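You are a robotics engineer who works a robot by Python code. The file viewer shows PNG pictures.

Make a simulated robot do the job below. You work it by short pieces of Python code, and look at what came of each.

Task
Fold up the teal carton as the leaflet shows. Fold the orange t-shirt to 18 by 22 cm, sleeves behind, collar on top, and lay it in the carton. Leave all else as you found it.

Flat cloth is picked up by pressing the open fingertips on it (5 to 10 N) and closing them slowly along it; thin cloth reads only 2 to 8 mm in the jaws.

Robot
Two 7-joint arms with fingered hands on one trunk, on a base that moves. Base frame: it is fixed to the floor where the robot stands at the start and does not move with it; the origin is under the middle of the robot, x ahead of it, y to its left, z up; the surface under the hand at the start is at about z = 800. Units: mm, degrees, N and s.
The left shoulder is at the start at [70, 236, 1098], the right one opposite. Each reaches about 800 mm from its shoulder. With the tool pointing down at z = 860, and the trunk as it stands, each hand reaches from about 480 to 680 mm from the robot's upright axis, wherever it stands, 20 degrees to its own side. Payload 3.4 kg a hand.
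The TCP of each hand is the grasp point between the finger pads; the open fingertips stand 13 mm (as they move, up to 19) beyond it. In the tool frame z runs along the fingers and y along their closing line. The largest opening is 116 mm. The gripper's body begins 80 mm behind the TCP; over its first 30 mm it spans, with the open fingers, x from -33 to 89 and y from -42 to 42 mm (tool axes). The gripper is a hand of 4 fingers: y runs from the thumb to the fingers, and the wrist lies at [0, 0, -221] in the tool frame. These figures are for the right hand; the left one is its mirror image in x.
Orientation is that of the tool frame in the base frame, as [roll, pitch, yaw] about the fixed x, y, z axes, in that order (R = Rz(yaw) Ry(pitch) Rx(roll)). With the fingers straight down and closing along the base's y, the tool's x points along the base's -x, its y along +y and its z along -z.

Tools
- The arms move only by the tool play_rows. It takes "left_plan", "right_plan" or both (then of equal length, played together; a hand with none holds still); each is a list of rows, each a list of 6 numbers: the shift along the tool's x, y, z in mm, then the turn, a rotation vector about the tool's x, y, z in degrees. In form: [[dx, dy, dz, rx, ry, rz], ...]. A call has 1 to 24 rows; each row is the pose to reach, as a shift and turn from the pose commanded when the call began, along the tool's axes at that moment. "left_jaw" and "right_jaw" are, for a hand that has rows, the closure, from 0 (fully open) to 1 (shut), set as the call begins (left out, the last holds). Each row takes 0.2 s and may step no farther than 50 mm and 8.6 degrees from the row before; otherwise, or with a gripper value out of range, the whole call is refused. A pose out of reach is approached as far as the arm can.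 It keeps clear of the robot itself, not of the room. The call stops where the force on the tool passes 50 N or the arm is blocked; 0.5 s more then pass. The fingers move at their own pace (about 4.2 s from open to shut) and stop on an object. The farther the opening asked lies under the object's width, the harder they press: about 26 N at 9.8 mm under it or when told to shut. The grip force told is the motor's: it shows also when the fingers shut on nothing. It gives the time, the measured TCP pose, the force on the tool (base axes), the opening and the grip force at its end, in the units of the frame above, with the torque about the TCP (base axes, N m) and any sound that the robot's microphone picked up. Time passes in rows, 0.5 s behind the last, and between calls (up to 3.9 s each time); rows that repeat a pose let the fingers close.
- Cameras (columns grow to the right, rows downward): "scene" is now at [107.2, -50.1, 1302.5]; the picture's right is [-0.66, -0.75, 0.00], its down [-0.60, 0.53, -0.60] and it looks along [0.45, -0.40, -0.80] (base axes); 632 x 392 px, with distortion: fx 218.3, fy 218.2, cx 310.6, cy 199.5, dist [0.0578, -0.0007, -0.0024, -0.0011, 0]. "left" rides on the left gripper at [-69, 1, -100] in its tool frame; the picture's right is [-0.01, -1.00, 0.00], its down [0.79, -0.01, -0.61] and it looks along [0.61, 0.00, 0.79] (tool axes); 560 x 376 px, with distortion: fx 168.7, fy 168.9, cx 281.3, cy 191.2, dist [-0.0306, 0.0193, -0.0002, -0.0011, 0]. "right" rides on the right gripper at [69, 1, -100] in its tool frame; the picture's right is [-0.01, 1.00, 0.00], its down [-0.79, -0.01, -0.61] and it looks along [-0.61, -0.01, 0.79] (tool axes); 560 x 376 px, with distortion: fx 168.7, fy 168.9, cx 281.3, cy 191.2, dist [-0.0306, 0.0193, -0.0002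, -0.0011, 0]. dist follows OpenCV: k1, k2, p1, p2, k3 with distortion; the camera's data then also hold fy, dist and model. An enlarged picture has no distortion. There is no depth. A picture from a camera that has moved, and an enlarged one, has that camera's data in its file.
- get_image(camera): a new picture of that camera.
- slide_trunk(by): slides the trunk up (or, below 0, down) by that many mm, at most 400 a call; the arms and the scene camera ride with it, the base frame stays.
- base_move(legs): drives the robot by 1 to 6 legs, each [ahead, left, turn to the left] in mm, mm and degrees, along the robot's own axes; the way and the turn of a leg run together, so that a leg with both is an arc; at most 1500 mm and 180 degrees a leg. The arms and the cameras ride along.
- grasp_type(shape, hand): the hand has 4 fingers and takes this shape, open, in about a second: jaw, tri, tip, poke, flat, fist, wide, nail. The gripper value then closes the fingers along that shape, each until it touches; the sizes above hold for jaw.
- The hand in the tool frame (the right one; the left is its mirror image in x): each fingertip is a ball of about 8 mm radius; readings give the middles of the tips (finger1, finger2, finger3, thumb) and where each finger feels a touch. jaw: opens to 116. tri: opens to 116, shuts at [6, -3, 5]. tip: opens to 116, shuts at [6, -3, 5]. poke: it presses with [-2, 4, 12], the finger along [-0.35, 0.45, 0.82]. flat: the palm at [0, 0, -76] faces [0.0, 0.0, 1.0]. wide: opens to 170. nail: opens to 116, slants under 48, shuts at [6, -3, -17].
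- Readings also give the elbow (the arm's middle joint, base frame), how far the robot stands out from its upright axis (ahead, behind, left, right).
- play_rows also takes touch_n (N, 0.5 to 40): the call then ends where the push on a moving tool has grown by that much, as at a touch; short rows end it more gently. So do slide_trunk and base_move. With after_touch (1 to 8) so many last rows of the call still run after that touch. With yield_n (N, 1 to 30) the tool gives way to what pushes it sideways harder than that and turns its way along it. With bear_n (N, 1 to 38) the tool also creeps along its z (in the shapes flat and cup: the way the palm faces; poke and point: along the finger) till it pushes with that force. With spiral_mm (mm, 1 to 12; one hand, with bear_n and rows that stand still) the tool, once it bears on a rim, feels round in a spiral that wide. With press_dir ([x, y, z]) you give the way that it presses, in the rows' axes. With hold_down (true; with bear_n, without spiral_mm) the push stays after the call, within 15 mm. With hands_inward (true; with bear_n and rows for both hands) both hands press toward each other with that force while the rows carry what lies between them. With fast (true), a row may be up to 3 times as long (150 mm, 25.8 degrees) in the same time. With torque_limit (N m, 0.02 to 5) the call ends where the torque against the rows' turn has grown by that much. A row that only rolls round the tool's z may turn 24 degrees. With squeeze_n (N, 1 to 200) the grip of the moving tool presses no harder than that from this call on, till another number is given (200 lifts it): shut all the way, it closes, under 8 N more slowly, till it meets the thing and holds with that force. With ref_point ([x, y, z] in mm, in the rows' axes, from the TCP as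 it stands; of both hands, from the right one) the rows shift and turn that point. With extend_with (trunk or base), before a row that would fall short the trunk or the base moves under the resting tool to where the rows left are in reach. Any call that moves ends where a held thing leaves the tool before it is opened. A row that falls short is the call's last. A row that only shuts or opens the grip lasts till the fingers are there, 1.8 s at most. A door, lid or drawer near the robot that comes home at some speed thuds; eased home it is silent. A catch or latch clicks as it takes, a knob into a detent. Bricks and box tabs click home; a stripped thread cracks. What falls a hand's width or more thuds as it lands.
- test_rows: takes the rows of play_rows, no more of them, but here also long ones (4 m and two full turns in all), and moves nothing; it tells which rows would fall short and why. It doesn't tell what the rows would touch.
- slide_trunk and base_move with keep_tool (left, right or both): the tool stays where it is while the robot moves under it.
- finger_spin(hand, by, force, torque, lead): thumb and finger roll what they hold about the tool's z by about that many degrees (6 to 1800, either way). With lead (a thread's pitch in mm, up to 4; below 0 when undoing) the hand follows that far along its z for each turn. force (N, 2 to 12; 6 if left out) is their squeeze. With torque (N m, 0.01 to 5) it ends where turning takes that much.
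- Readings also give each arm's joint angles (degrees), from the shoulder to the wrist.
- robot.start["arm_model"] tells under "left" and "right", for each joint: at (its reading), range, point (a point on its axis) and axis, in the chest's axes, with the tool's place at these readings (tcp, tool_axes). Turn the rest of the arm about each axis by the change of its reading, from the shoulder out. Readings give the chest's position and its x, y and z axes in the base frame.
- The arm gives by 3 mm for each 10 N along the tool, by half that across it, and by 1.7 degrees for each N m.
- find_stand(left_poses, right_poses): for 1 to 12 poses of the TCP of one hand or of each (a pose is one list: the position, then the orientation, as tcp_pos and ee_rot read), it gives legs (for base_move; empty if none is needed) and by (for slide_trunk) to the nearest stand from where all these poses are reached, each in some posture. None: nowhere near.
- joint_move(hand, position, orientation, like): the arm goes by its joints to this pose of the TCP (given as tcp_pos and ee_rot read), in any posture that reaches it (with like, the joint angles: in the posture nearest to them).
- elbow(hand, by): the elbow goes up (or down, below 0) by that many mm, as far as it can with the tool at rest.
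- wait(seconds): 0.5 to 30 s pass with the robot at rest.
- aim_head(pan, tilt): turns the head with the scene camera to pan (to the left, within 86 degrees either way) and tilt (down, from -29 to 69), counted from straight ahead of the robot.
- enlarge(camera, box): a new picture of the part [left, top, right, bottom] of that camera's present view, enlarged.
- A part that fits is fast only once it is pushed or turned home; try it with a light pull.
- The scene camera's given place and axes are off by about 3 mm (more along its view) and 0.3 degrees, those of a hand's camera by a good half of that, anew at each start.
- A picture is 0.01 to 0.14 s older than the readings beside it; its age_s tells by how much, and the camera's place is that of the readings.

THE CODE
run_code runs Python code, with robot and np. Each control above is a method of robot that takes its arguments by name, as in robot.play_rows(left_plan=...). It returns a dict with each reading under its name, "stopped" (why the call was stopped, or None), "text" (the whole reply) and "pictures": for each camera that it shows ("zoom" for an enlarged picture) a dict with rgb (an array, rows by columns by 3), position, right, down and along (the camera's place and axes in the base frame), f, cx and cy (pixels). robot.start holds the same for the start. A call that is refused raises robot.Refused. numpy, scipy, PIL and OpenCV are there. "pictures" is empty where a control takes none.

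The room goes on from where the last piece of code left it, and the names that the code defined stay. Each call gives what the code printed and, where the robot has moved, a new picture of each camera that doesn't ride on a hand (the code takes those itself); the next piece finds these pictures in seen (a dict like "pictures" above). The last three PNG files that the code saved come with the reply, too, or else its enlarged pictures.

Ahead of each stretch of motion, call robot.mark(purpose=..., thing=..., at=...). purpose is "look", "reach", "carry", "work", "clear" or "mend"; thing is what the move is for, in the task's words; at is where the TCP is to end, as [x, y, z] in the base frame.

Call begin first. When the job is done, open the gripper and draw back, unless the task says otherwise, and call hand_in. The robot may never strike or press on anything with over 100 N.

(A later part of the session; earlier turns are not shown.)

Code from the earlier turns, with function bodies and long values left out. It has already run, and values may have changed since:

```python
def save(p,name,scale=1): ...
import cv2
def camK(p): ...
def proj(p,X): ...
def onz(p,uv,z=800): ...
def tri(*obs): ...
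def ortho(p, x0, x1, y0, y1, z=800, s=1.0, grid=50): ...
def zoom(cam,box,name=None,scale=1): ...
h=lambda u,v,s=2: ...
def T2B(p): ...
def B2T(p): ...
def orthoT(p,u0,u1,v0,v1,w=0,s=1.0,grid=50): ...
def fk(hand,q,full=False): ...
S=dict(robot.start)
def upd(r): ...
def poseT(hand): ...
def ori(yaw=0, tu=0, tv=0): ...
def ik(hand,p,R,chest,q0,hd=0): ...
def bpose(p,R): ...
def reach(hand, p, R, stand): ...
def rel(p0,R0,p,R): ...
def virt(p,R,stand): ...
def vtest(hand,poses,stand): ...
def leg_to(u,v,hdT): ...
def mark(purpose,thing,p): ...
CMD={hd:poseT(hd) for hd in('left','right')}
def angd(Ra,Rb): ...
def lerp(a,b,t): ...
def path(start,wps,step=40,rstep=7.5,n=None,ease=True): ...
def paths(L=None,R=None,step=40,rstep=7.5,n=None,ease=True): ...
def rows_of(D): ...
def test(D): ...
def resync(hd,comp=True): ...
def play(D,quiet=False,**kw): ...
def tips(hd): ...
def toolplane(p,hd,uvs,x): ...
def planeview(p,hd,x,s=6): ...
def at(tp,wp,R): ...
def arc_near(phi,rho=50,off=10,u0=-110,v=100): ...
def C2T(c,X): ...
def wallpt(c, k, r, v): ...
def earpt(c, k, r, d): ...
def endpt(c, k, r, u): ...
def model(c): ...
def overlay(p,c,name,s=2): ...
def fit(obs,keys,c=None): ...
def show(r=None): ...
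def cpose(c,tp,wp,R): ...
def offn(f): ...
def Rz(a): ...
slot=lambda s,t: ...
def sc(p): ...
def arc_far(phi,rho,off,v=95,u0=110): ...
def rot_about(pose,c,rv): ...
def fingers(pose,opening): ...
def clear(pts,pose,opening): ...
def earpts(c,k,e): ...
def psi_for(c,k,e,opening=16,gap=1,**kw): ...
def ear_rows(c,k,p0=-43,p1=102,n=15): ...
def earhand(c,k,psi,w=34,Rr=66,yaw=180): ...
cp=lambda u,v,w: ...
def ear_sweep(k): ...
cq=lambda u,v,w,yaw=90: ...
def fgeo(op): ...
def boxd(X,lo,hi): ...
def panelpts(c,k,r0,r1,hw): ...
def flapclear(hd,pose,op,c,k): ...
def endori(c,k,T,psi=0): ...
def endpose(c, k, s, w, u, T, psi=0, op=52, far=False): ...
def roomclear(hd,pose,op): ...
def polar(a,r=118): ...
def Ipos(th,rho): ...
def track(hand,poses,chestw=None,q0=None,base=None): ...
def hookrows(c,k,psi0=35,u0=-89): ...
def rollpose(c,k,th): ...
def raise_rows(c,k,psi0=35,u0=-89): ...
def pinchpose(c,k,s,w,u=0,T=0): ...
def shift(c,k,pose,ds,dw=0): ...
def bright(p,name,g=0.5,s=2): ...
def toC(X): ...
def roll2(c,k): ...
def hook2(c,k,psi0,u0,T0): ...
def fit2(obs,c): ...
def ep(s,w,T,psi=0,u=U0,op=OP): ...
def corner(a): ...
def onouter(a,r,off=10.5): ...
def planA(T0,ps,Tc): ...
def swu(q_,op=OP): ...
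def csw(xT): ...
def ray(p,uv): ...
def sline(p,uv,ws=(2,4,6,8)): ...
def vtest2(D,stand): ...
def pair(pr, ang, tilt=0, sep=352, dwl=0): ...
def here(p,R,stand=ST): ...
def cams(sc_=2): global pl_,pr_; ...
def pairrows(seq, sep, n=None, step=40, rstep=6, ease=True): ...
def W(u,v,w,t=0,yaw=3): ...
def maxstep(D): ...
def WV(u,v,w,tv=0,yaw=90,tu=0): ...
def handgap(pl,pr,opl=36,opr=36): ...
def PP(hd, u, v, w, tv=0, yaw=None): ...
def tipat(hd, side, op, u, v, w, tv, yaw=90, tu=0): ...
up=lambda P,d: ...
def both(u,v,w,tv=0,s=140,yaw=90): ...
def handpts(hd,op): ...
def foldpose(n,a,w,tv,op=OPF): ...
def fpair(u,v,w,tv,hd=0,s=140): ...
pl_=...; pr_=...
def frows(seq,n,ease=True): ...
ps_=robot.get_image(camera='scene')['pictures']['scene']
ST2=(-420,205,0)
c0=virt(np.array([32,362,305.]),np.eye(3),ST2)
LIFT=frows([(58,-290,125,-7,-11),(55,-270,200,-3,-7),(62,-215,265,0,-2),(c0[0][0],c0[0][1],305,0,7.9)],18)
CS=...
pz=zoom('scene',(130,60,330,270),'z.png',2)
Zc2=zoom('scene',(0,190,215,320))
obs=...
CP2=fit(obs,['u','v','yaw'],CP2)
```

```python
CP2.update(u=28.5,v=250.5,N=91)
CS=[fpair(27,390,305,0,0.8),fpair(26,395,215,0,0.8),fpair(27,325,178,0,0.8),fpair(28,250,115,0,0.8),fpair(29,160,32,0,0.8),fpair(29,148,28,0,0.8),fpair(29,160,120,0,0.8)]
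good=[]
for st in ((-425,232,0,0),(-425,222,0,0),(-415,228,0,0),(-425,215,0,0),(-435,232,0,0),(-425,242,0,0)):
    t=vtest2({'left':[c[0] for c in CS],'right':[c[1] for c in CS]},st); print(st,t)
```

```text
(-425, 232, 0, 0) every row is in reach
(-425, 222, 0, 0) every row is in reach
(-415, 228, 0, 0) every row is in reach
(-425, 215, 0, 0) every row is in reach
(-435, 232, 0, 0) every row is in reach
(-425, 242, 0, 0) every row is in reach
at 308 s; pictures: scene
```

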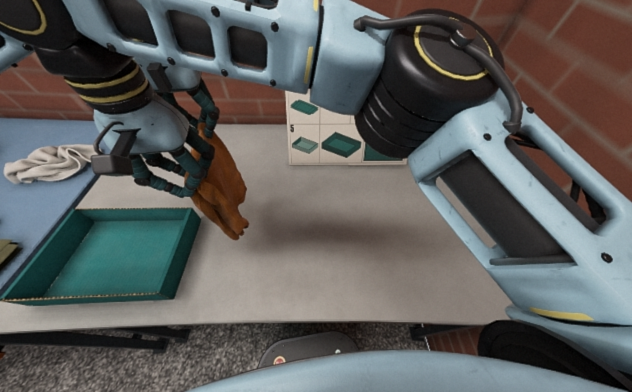

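```python
ST2=(-425,228,0)
leg=leg_to(*ST2); print(leg)
mark('carry','folded orange t-shirt',(-43,385,305))
r=robot.base_move(legs=[leg]); show(r)
for hd in('left','right'): CMD[hd]=poseT(hd)
print(S['left_fingertips'],S['right_fingertips'])
cams(); pz=zoom('scene',(200,90,440,310),'z.png',2)
```

```text
[-65.66040354274422, 465.1373595145477, -7.850000000000001]
stopped: None | clock 310.5
left T [ 95.9 386.1 303.8] z [0.0, -0.01, -1.0] y [-0.0, 1.0, -0.01] F [ 0.2 -0.  -1.1] w 0.0 g 26.1 q [104.6, 31.8, -83.6, 78.5, -80.3, 105.9, -41.2]
right T [-43.8 385.  303.4] z [0.0, -0.01, -1.0] y [-0.0, 1.0, -0.01] F [-0.4  0.1 -1.1] w 0.0 g 25.6 q [109.6, -15.9, -81.9, 62.6, 105.5, -100.8, -8.7]
base T [-427.6  230. ] 0.2 chest w 372
[[-19.3, 8.1, 6.4], [18.9, 0.5, 2.8], [19.4, -19.0, 4.6], [-18.1, -2.7, 5.7]] [[18.9, 5.2, 4.4], [-18.8, -0.1, 2.6], [-18.8, -19.6, 3.9], [18.4, -4.3, 3.7]]
at 312 s; pictures: scene, l.png, r.png, z.png
```

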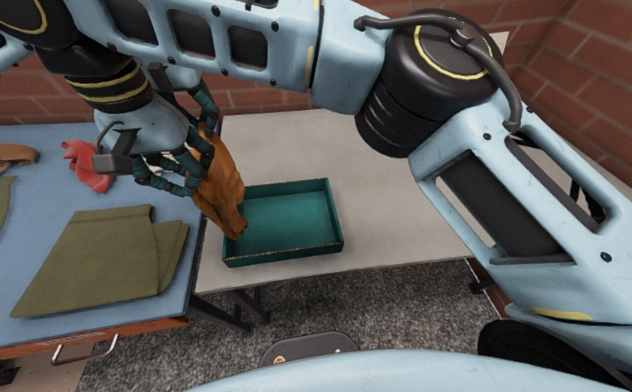

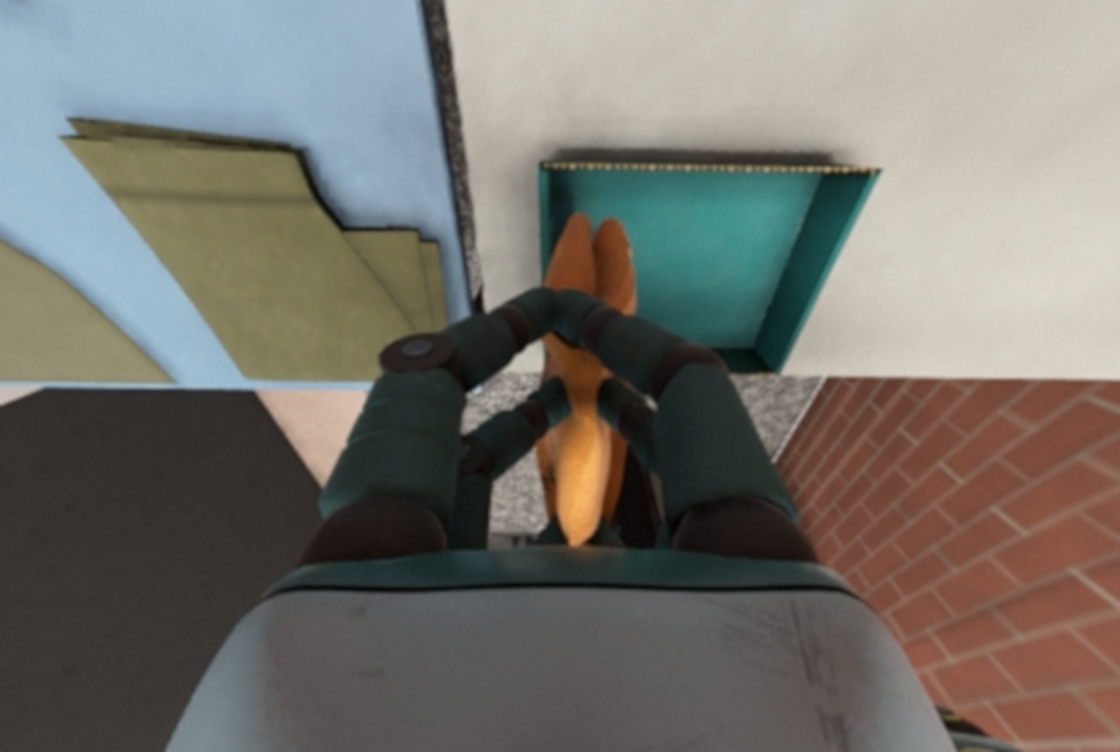

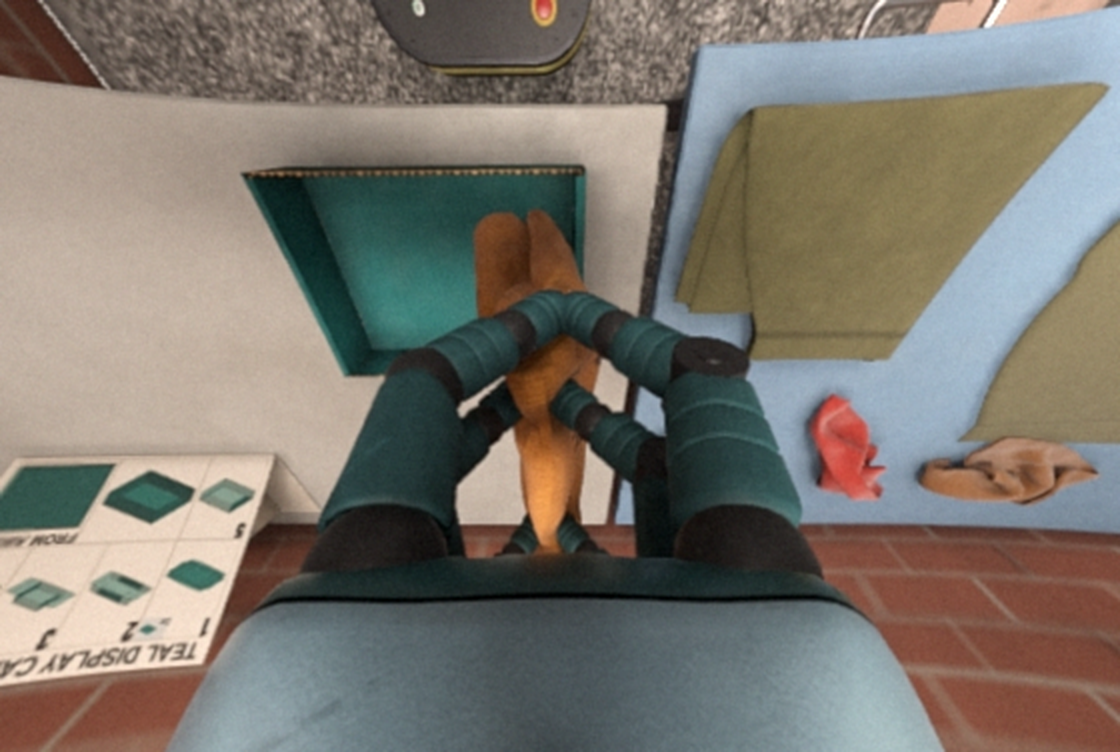

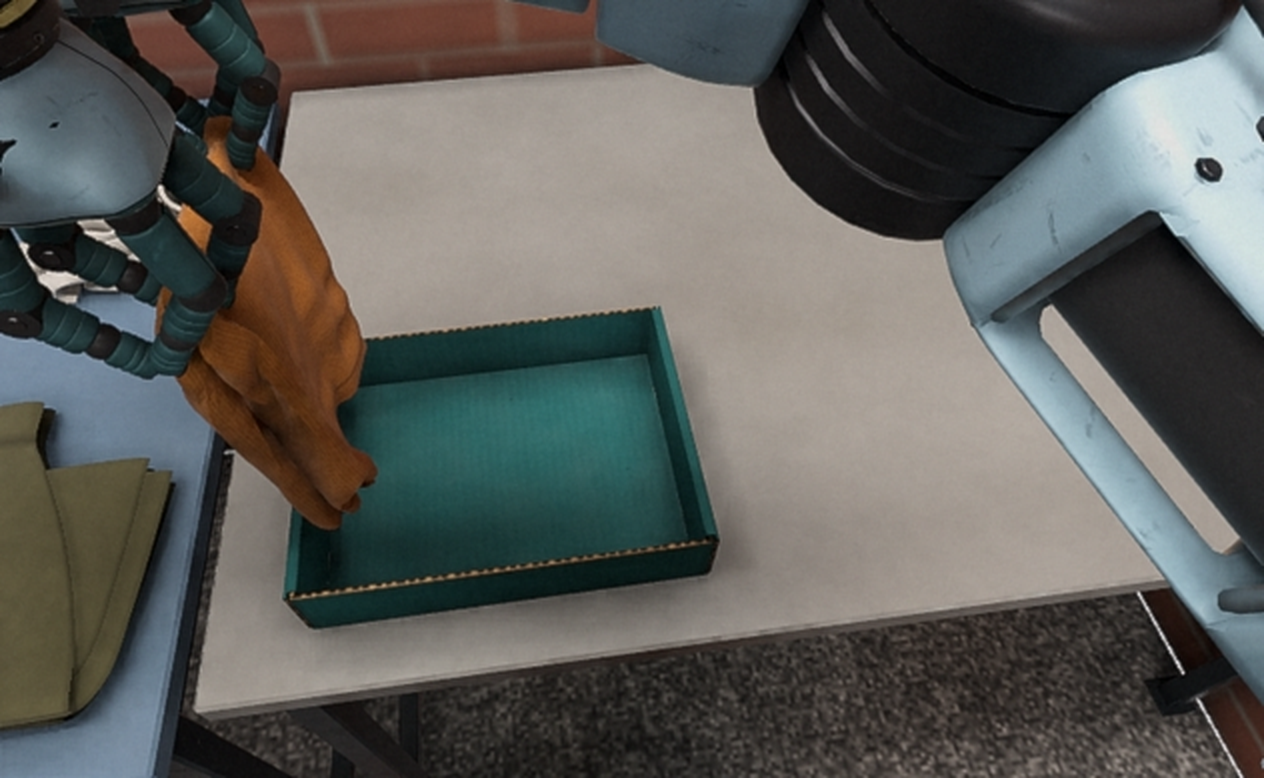

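```python
obs=[(pr_,h(250,175),lambda c:wallpt(c,'N',62,-146.5)),(pr_,h(580,171),lambda c:wallpt(c,'N',62,146.5)),(pl_,h(875,171),lambda c:wallpt(c,'F',62,-146.5)),(pl_,h(544,165),lambda c:wallpt(c,'F',62,146.5))]
CP2.update(N=90,F=90); CP3=fit(obs,['u','v','yaw'],CP2)
obs=[(sc(pz),h(712,540),lambda c:wallpt(c,'N',62,-146.5)),(sc(pz),h(290,598),lambda c:wallpt(c,'N',62,146.5)),(sc(pz),h(655,308),lambda c:wallpt(c,'F',62,-146.5))]
fit(obs,['u','v','yaw'],CP2)
D=frows([(26,385.5,303.6,0,0.3),(26,390,260,0,0.6),(26,390,218,0,0.8)],6)
if test(D):
    r=play(D); cams(); pz=zoom('scene',(200,150,360,290),'z.png',2)
```

```text
{'u': 29.7, 'v': 255.7, 'yaw': 0.2} res [-2.1 -1.1  2.2  0.2  2.  -1.1 -2.1  0.1]
{'u': 30.3, 'v': 254.8, 'yaw': 0.5} res [ 0.8 -0.2 -0.8  0.   0.1 -0.1]
6 rows: every row is in reach
stopped: None | clock 313.6
left T [ 95.9 388.3 218. ] z [0.0, 0.0, -1.0] y [-0.01, 1.0, 0.0] F [ 0.4 -0.8 -0.3] w 0.0 g 26.1 q [96.5, 35.8, -87.0, 85.7, -85.6, 97.2, -39.3]
right T [-43.3 386.7 218.4] z [0.0, 0.0, -1.0] y [-0.01, 1.0, 0.0] F [ 0.3 -0.4 -0.2] w 0.0 g 26.1 q [101.6, -14.5, -89.2, 69.4, 101.0, -91.8, -6.5]
base T [-423.5  223.2] 0.2 chest w 372
at 314 s; pictures: scene, l.png, r.png, z.png
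```

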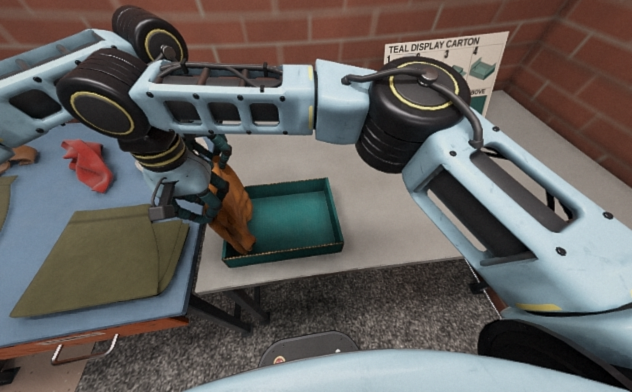

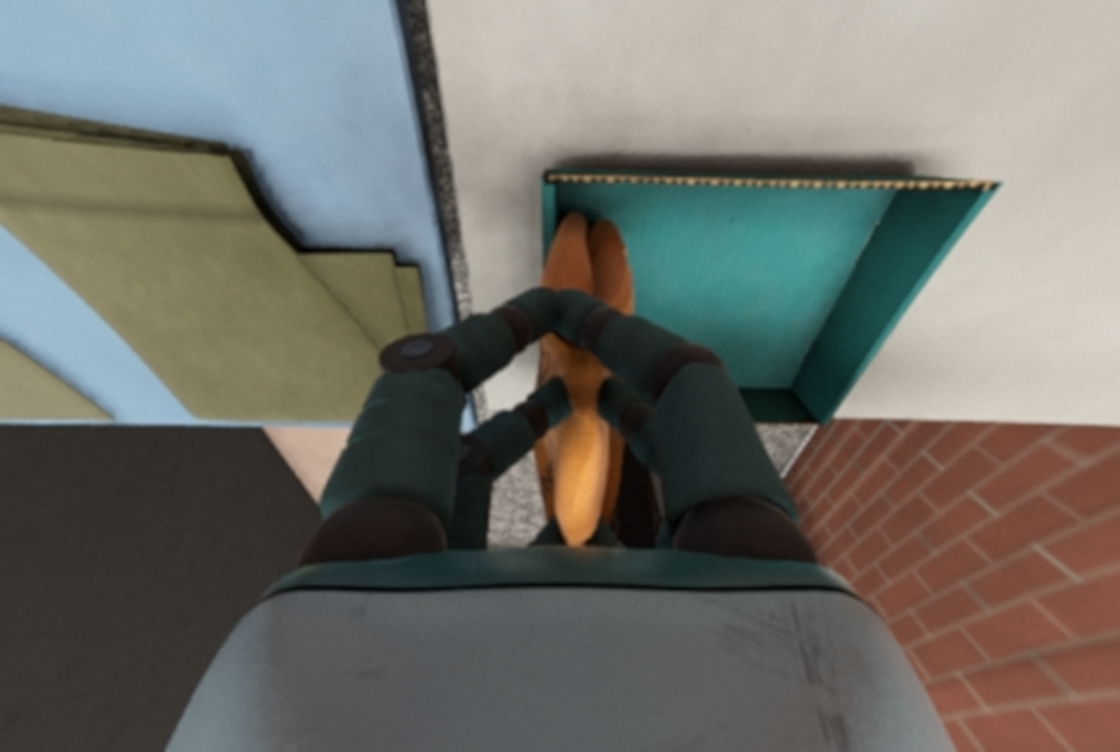

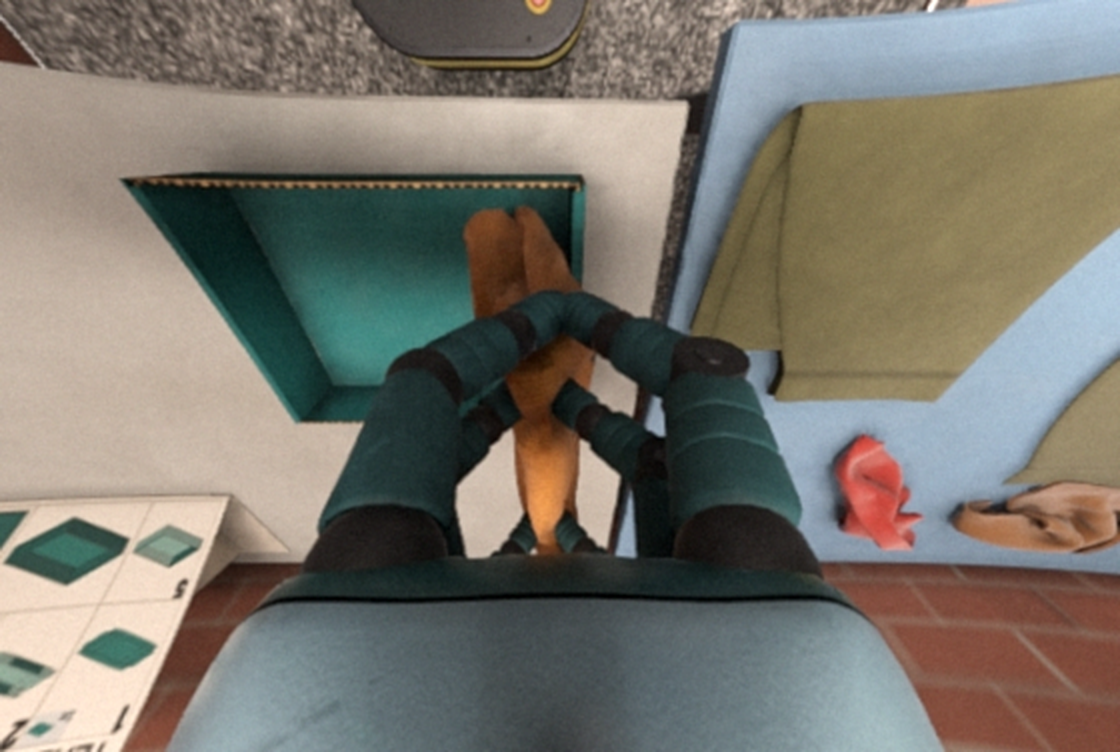

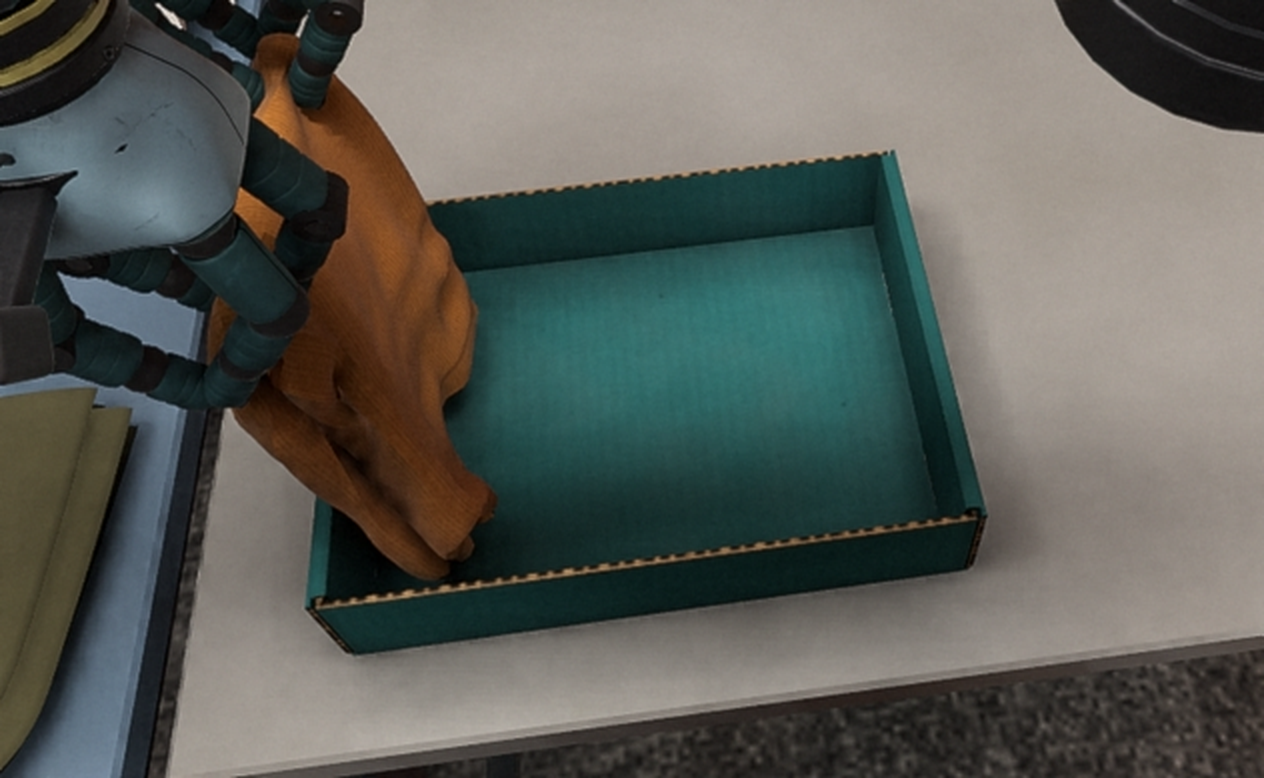

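```python
for hd in('left','right'): CMD[hd]=(poseT(hd)[0],CMD[hd][1])
obs=[(pr_,h(131,182),lambda c:wallpt(c,'N',62,-146.5)),(pr_,h(578,183),lambda c:wallpt(c,'N',62,146.5)),(pl_,h(994,186),lambda c:wallpt(c,'F',62,-146.5)),(pl_,h(549,177),lambda c:wallpt(c,'F',62,146.5))]
CP3=fit(obs,['u','v','yaw'],CP2)
obs=[(sc(pz),h(978,516),lambda c:wallpt(c,'N',62,-146.5)),(sc(pz),h(314,604),lambda c:wallpt(c,'N',62,146.5)),(sc(pz),h(888,153),lambda c:wallpt(c,'F',62,-146.5))]
fit(obs,['u','v','yaw'],CP2)
X,e=tri((sc(pz),h(437,578)),(pr_,h(523,208))); print(B2T(X).round(),e)
X,e=tri((sc(pz),h(493,505)),(pr_,h(466,232))); print(B2T(X).round(),e)
p1=zoom('scene',(225,200,285,265)); bright(p1,'a.png',0.7)
p2=zoom('right',(210,80,330,180)); bright(p2,'b.png',0.7)
```

```text
{'u': 29.6, 'v': 255.6, 'yaw': 0.3} res [-2.3 -2.   2.5  0.3  1.8 -2.2 -2.6  0. ]
{'u': 30.3, 'v': 254.1, 'yaw': 0.2} res [ 0.  -0.2 -0.2  0.1  0.2  0.1]
[-60. 357.  28.] [0.2, 0.2]
[-52. 322.  77.] [1.6, 1.6]
at 314 s; pictures: a.png, b.png
```

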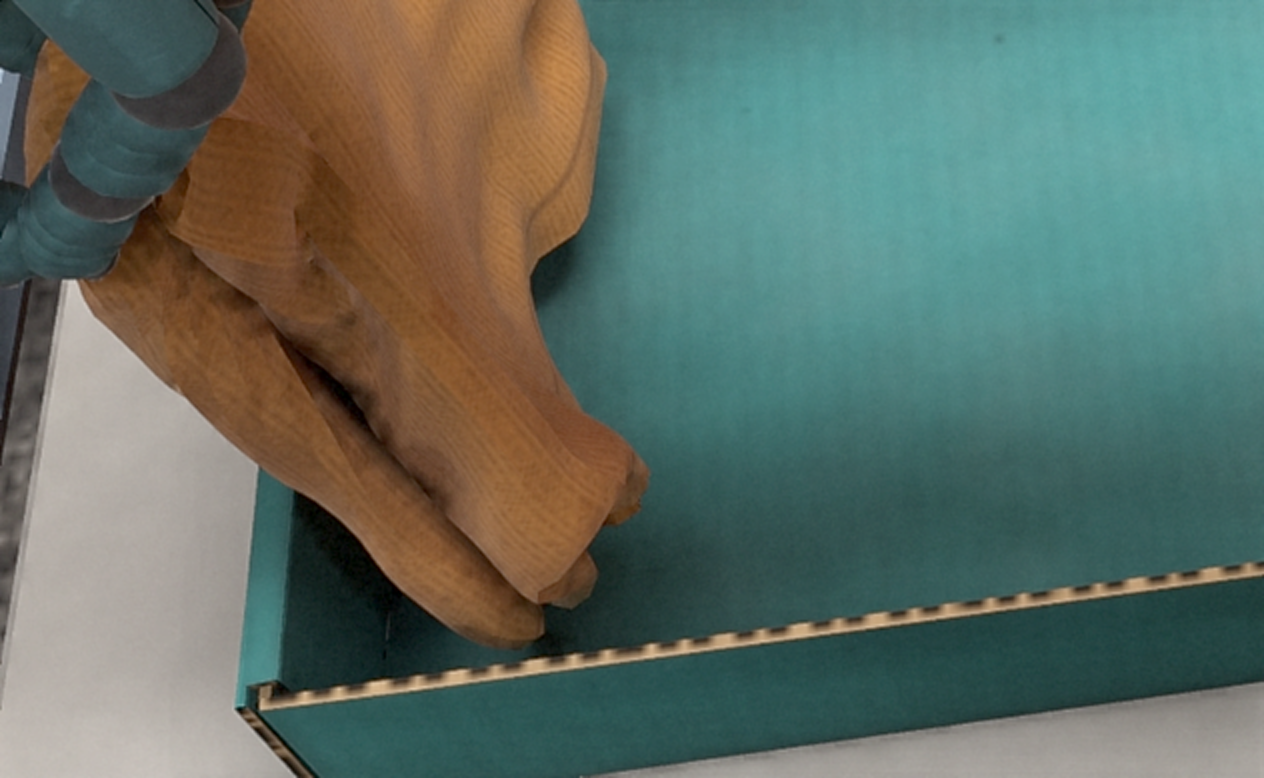

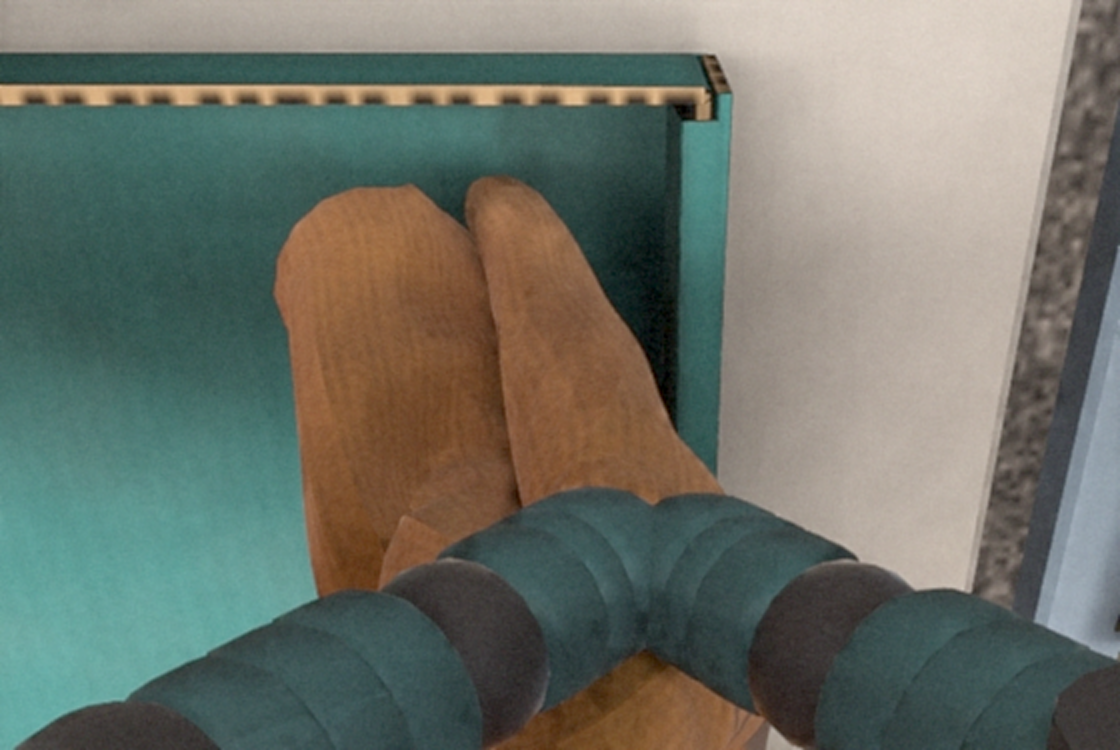

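```python
print(CMD)
cams()
zoom('scene',(180,110,380,300),'z.png',1) if False else None
```

```text
{'left': (array([ 95.9, 388.3, 218. ]), array([[-1., -0.,  0.],
       [-0.,  1.,  0.],
       [ 0.,  0., -1.]])), 'right': (array([-43.3, 386.7, 218.4]), array([[-1., -0.,  0.],
       [-0.,  1.,  0.],
       [ 0.,  0., -1.]]))}
at 314 s; pictures: l.png, r.png
```

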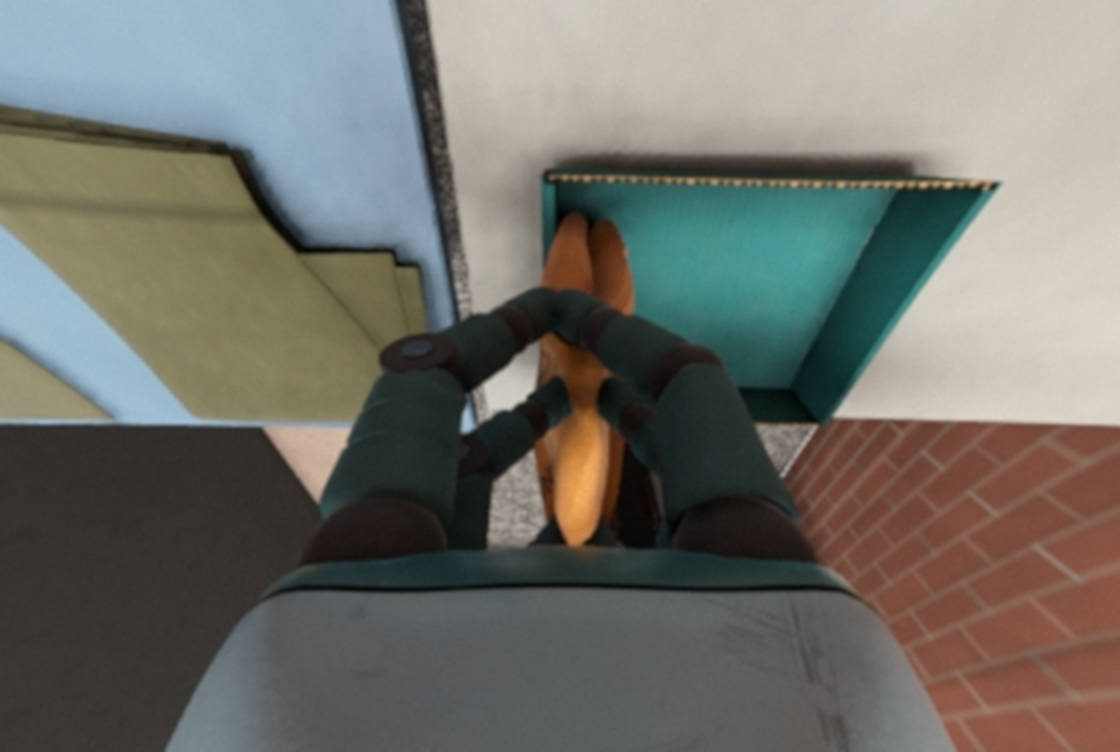

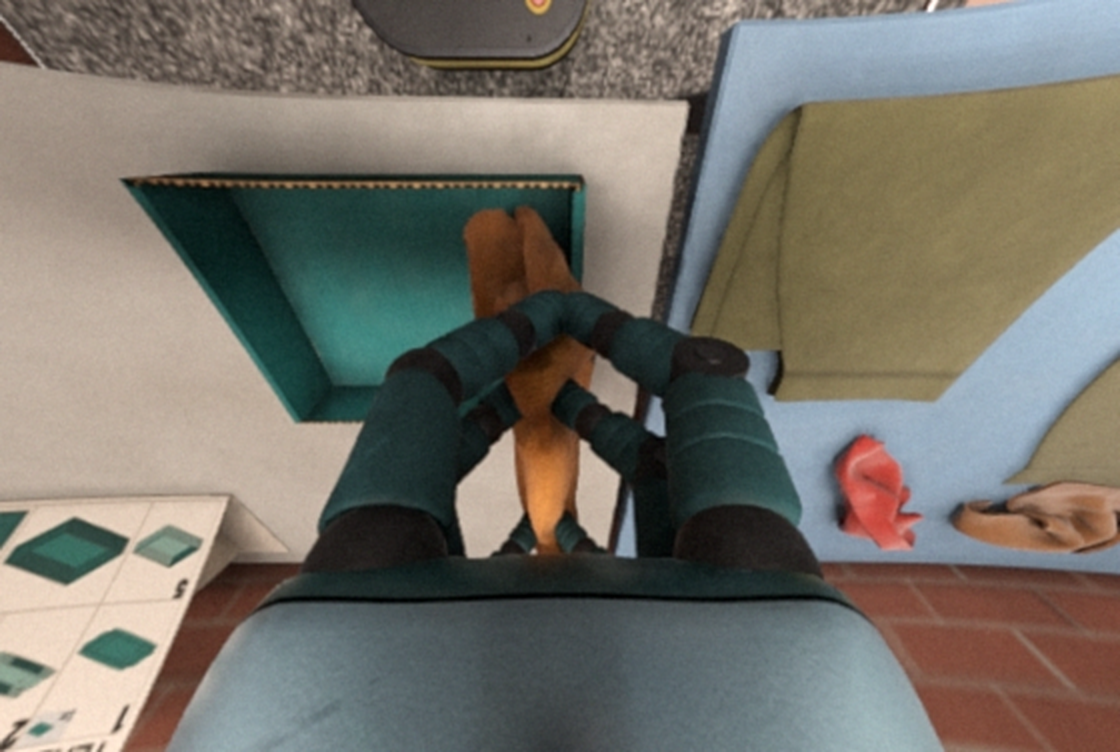

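```python
p=robot.get_image(camera='scene')['pictures']['scene']; save(p,'s.png',2)
z=zoom('scene',(180,110,380,300),'z.png',1)
print(z['rgb'].shape)
print(B2T(np.array(p['position'])))
```

```text
(389, 632, 3)
[-302.1  216.5  574.3]
at 314 s; pictures: s.png, z.png
```

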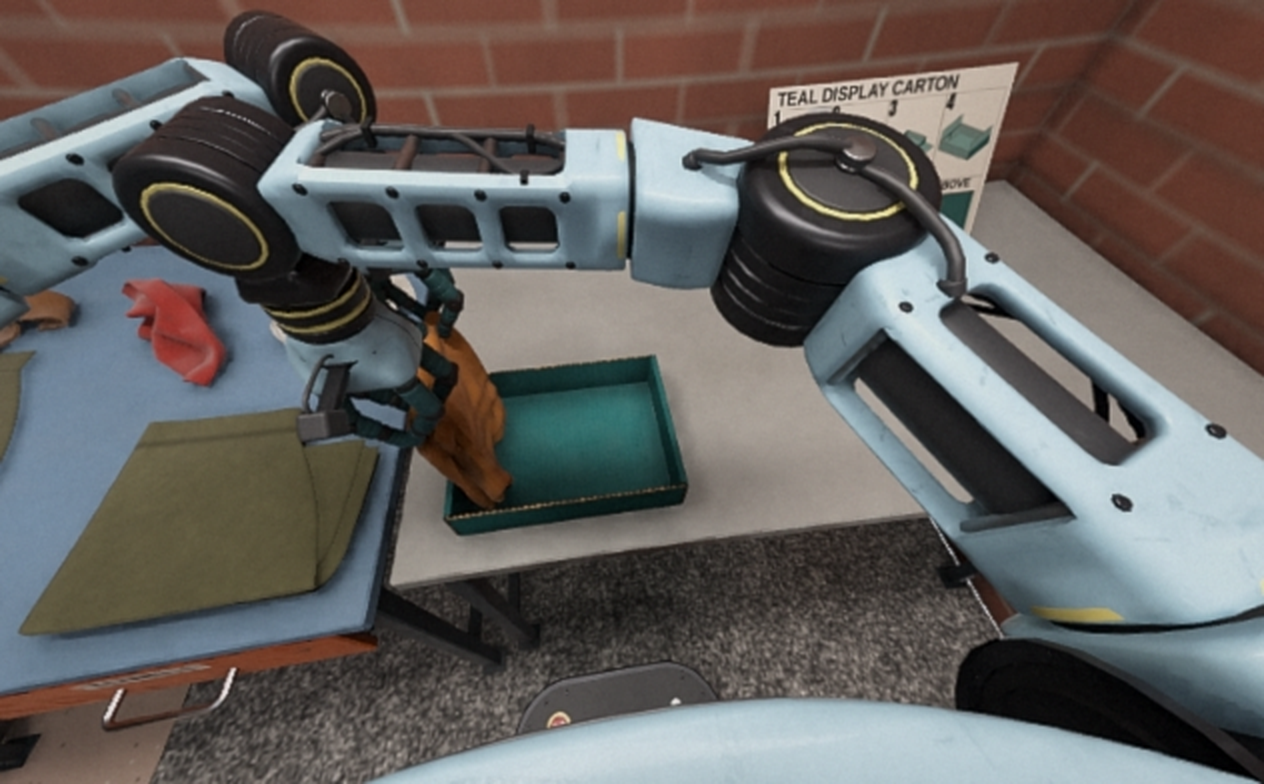

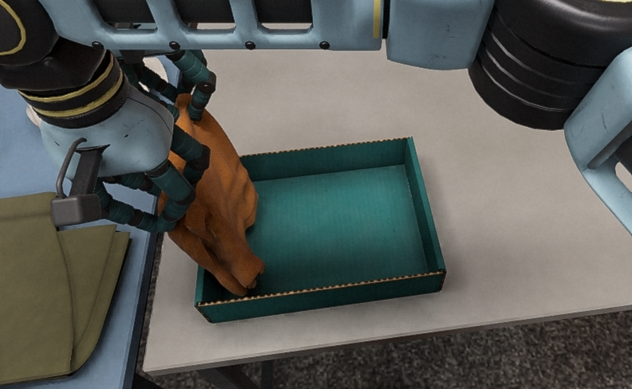

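```python
zs=zoom('scene',(200,150,290,270),None)
zl=zoom('left',(240,80,360,200),None)
zr=zoom('right',(205,80,325,200),None)
print(zs['rgb'].shape,zl['rgb'].shape,zr['rgb'].shape)
from PIL import Image
def sv(p,name,g=0.7,s=2):
    a=(255*(p['rgb']/255.)**g).astype(np.uint8); a=cv2.resize(a,None,fx=s,fy=s,interpolation=cv2.INTER_CUBIC); Image.fromarray(a).save(name)
sv(zs,'zs.png'); sv(zl,'zl.png'); sv(zr,'zr.png')
```

```text
(389, 632, 3) (375, 560, 3) (375, 560, 3)
at 314 s; pictures: zs.png, zl.png, zr.png
```

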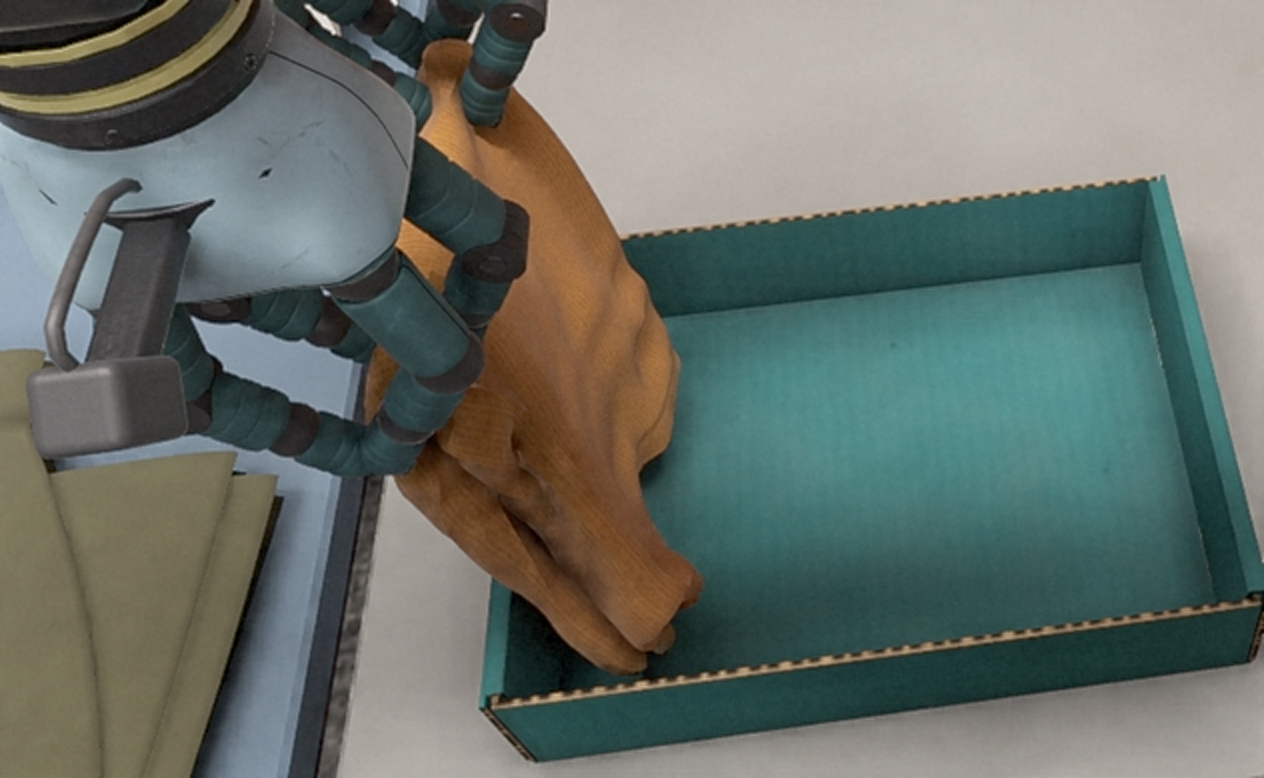

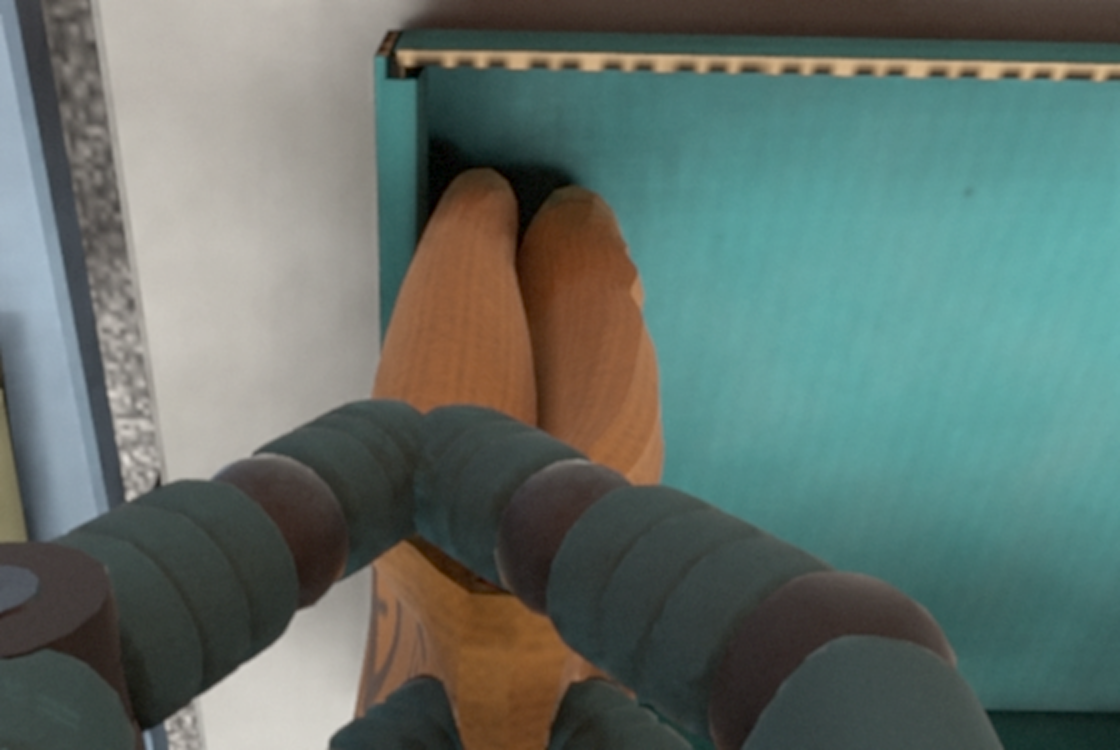

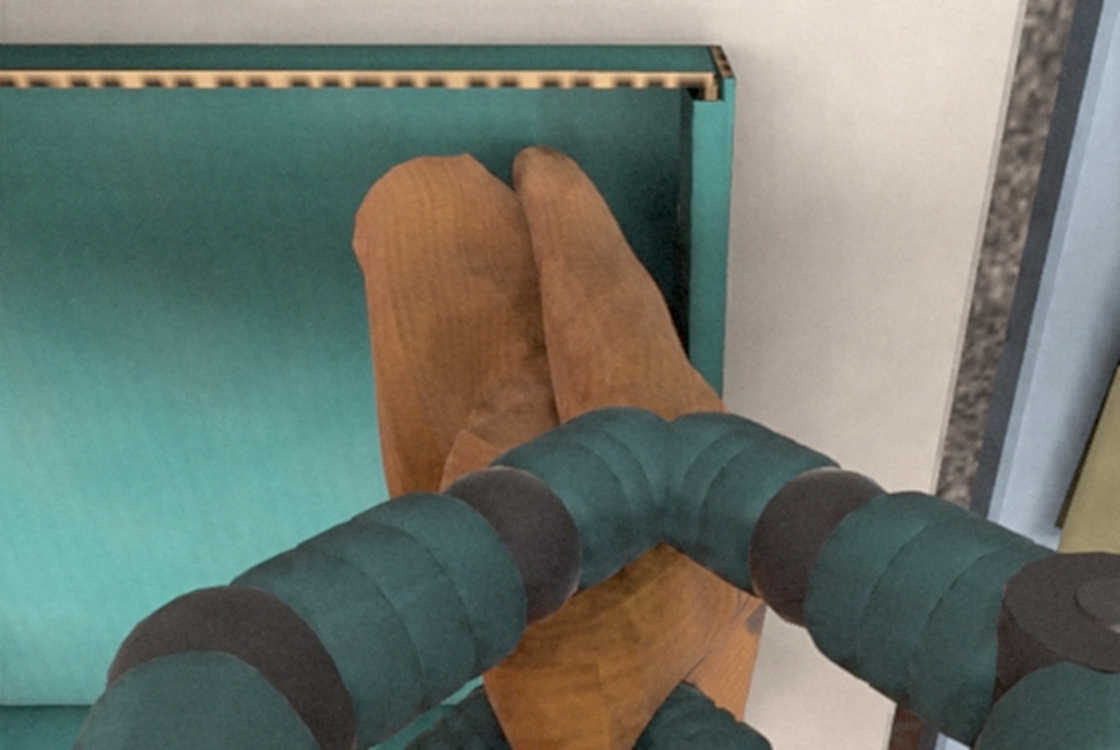

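```python
def T3(*obs):
    X,e=tri(*[(p,np.array([[a/2,b/2]])) for p,(a,b) in obs]); return B2T(X).round(0),e
print('near hem edge corner',T3((zs,(650,648)),(zr,(468,155))))
print('near hem edge corner b',T3((zs,(672,640)),(zr,(468,155))))
print('near curl',T3((zs,(702,585)),(zr,(355,235))))
print('near shoulder',T3((zs,(635,672)),(zr,(530,150))))
for s in [(678,370),(665,445),(650,300),(630,270)]:
    for l in [(590,190),(640,295),(660,420)]:
        print(s,l,T3((zs,s),(zl,l)))
```

```text
near hem edge corner (array([-61., 342.,  48.]), [1.7, 1.7])
near hem edge corner b (array([-56., 338.,  36.]), [5.0, 5.0])
near curl (array([-48., 318.,  69.]), [2.2, 2.2])
near shoulder (array([-58., 354.,  22.]), [1.2, 1.2])
(678, 370) (590, 190) (array([103., 346.,   3.]), [2.9, 2.9])
(678, 370) (640, 295) (array([ 82., 336.,  33.]), [0.0, 0.0])
(678, 370) (660, 420) (array([ 61., 331.,  63.]), [1.5, 1.5])
(665, 445) (590, 190) (array([ 91., 350., -37.]), [7.8, 7.8])
(665, 445) (640, 295) (array([ 69., 340.,  -0.]), [10.4, 10.4])
(665, 445) (660, 420) (array([ 45., 334.,  34.]), [8.1, 8.1])
(650, 300) (590, 190) (array([112., 350.,  47.]), [4.1, 4.1])
(650, 300) (640, 295) (array([ 94., 342.,  71.]), [1.5, 1.5])
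(650, 300) (660, 420) (array([ 74., 337.,  95.]), [2.8, 2.8])
(630, 270) (590, 190) (array([116., 354.,  67.]), [3.0, 3.0])
(630, 270) (640, 295) (array([ 99., 346.,  88.]), [0.6, 0.6])
(630, 270) (660, 420) (array([ 80., 341., 110.]), [1.8, 1.8])
at 314 s; pictures: none, as the robot has not moved
```

```python
D0=frows([(26.3,387.5,218.2,0,0.66),(28,405,216,7,0.5),(28.5,407,209,11,.5)],4)
D1=frows([(28.5,407,209,11,.5),(29,368,187,12,.4),(29.5,318,158,10,.3)],5,ease=False)
D={k:D0[k]+D1[k] for k in D0}
D2=frows([(29.5,318,158,10,.3),(30,245,105,5,.3),(30,165,33,0,.3)],10)
ok=test(D); ok2=test({k:D[k]+D2[k] for k in D})
print(ok,ok2)
if ok and ok2:
    mark('carry','orange t-shirt',(-40,165,33))
    r=play(D)
    zs=zoom('scene',(210,150,320,280),None); sv(zs,'zs.png')
    cams()
```

```text
9 rows: every row is in reach
19 rows: every row is in reach
True True
stopped: None | clock 317.5
left T [ 99.6 319.8 157.8] z [-0.0, 0.18, -0.98] y [-0.01, 0.98, 0.18] F [-0.5 -0.3  0. ] w 0.0 g 25.8 q [93.2, 18.2, -93.7, 76.0, -91.9, 96.7, -32.3]
right T [-40.7 318.7 157.7] z [-0.0, 0.17, -0.98] y [-0.01, 0.98, 0.17] F [-0.6 -0.8  0. ] w 0.0 g 26.0 q [94.2, 8.6, -93.3, 96.5, 94.3, -76.9, -2.8]
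base T [-423.5  223.2] 0.2 chest w 372
at 317 s; pictures: scene, zs.png, l.png, r.png
```

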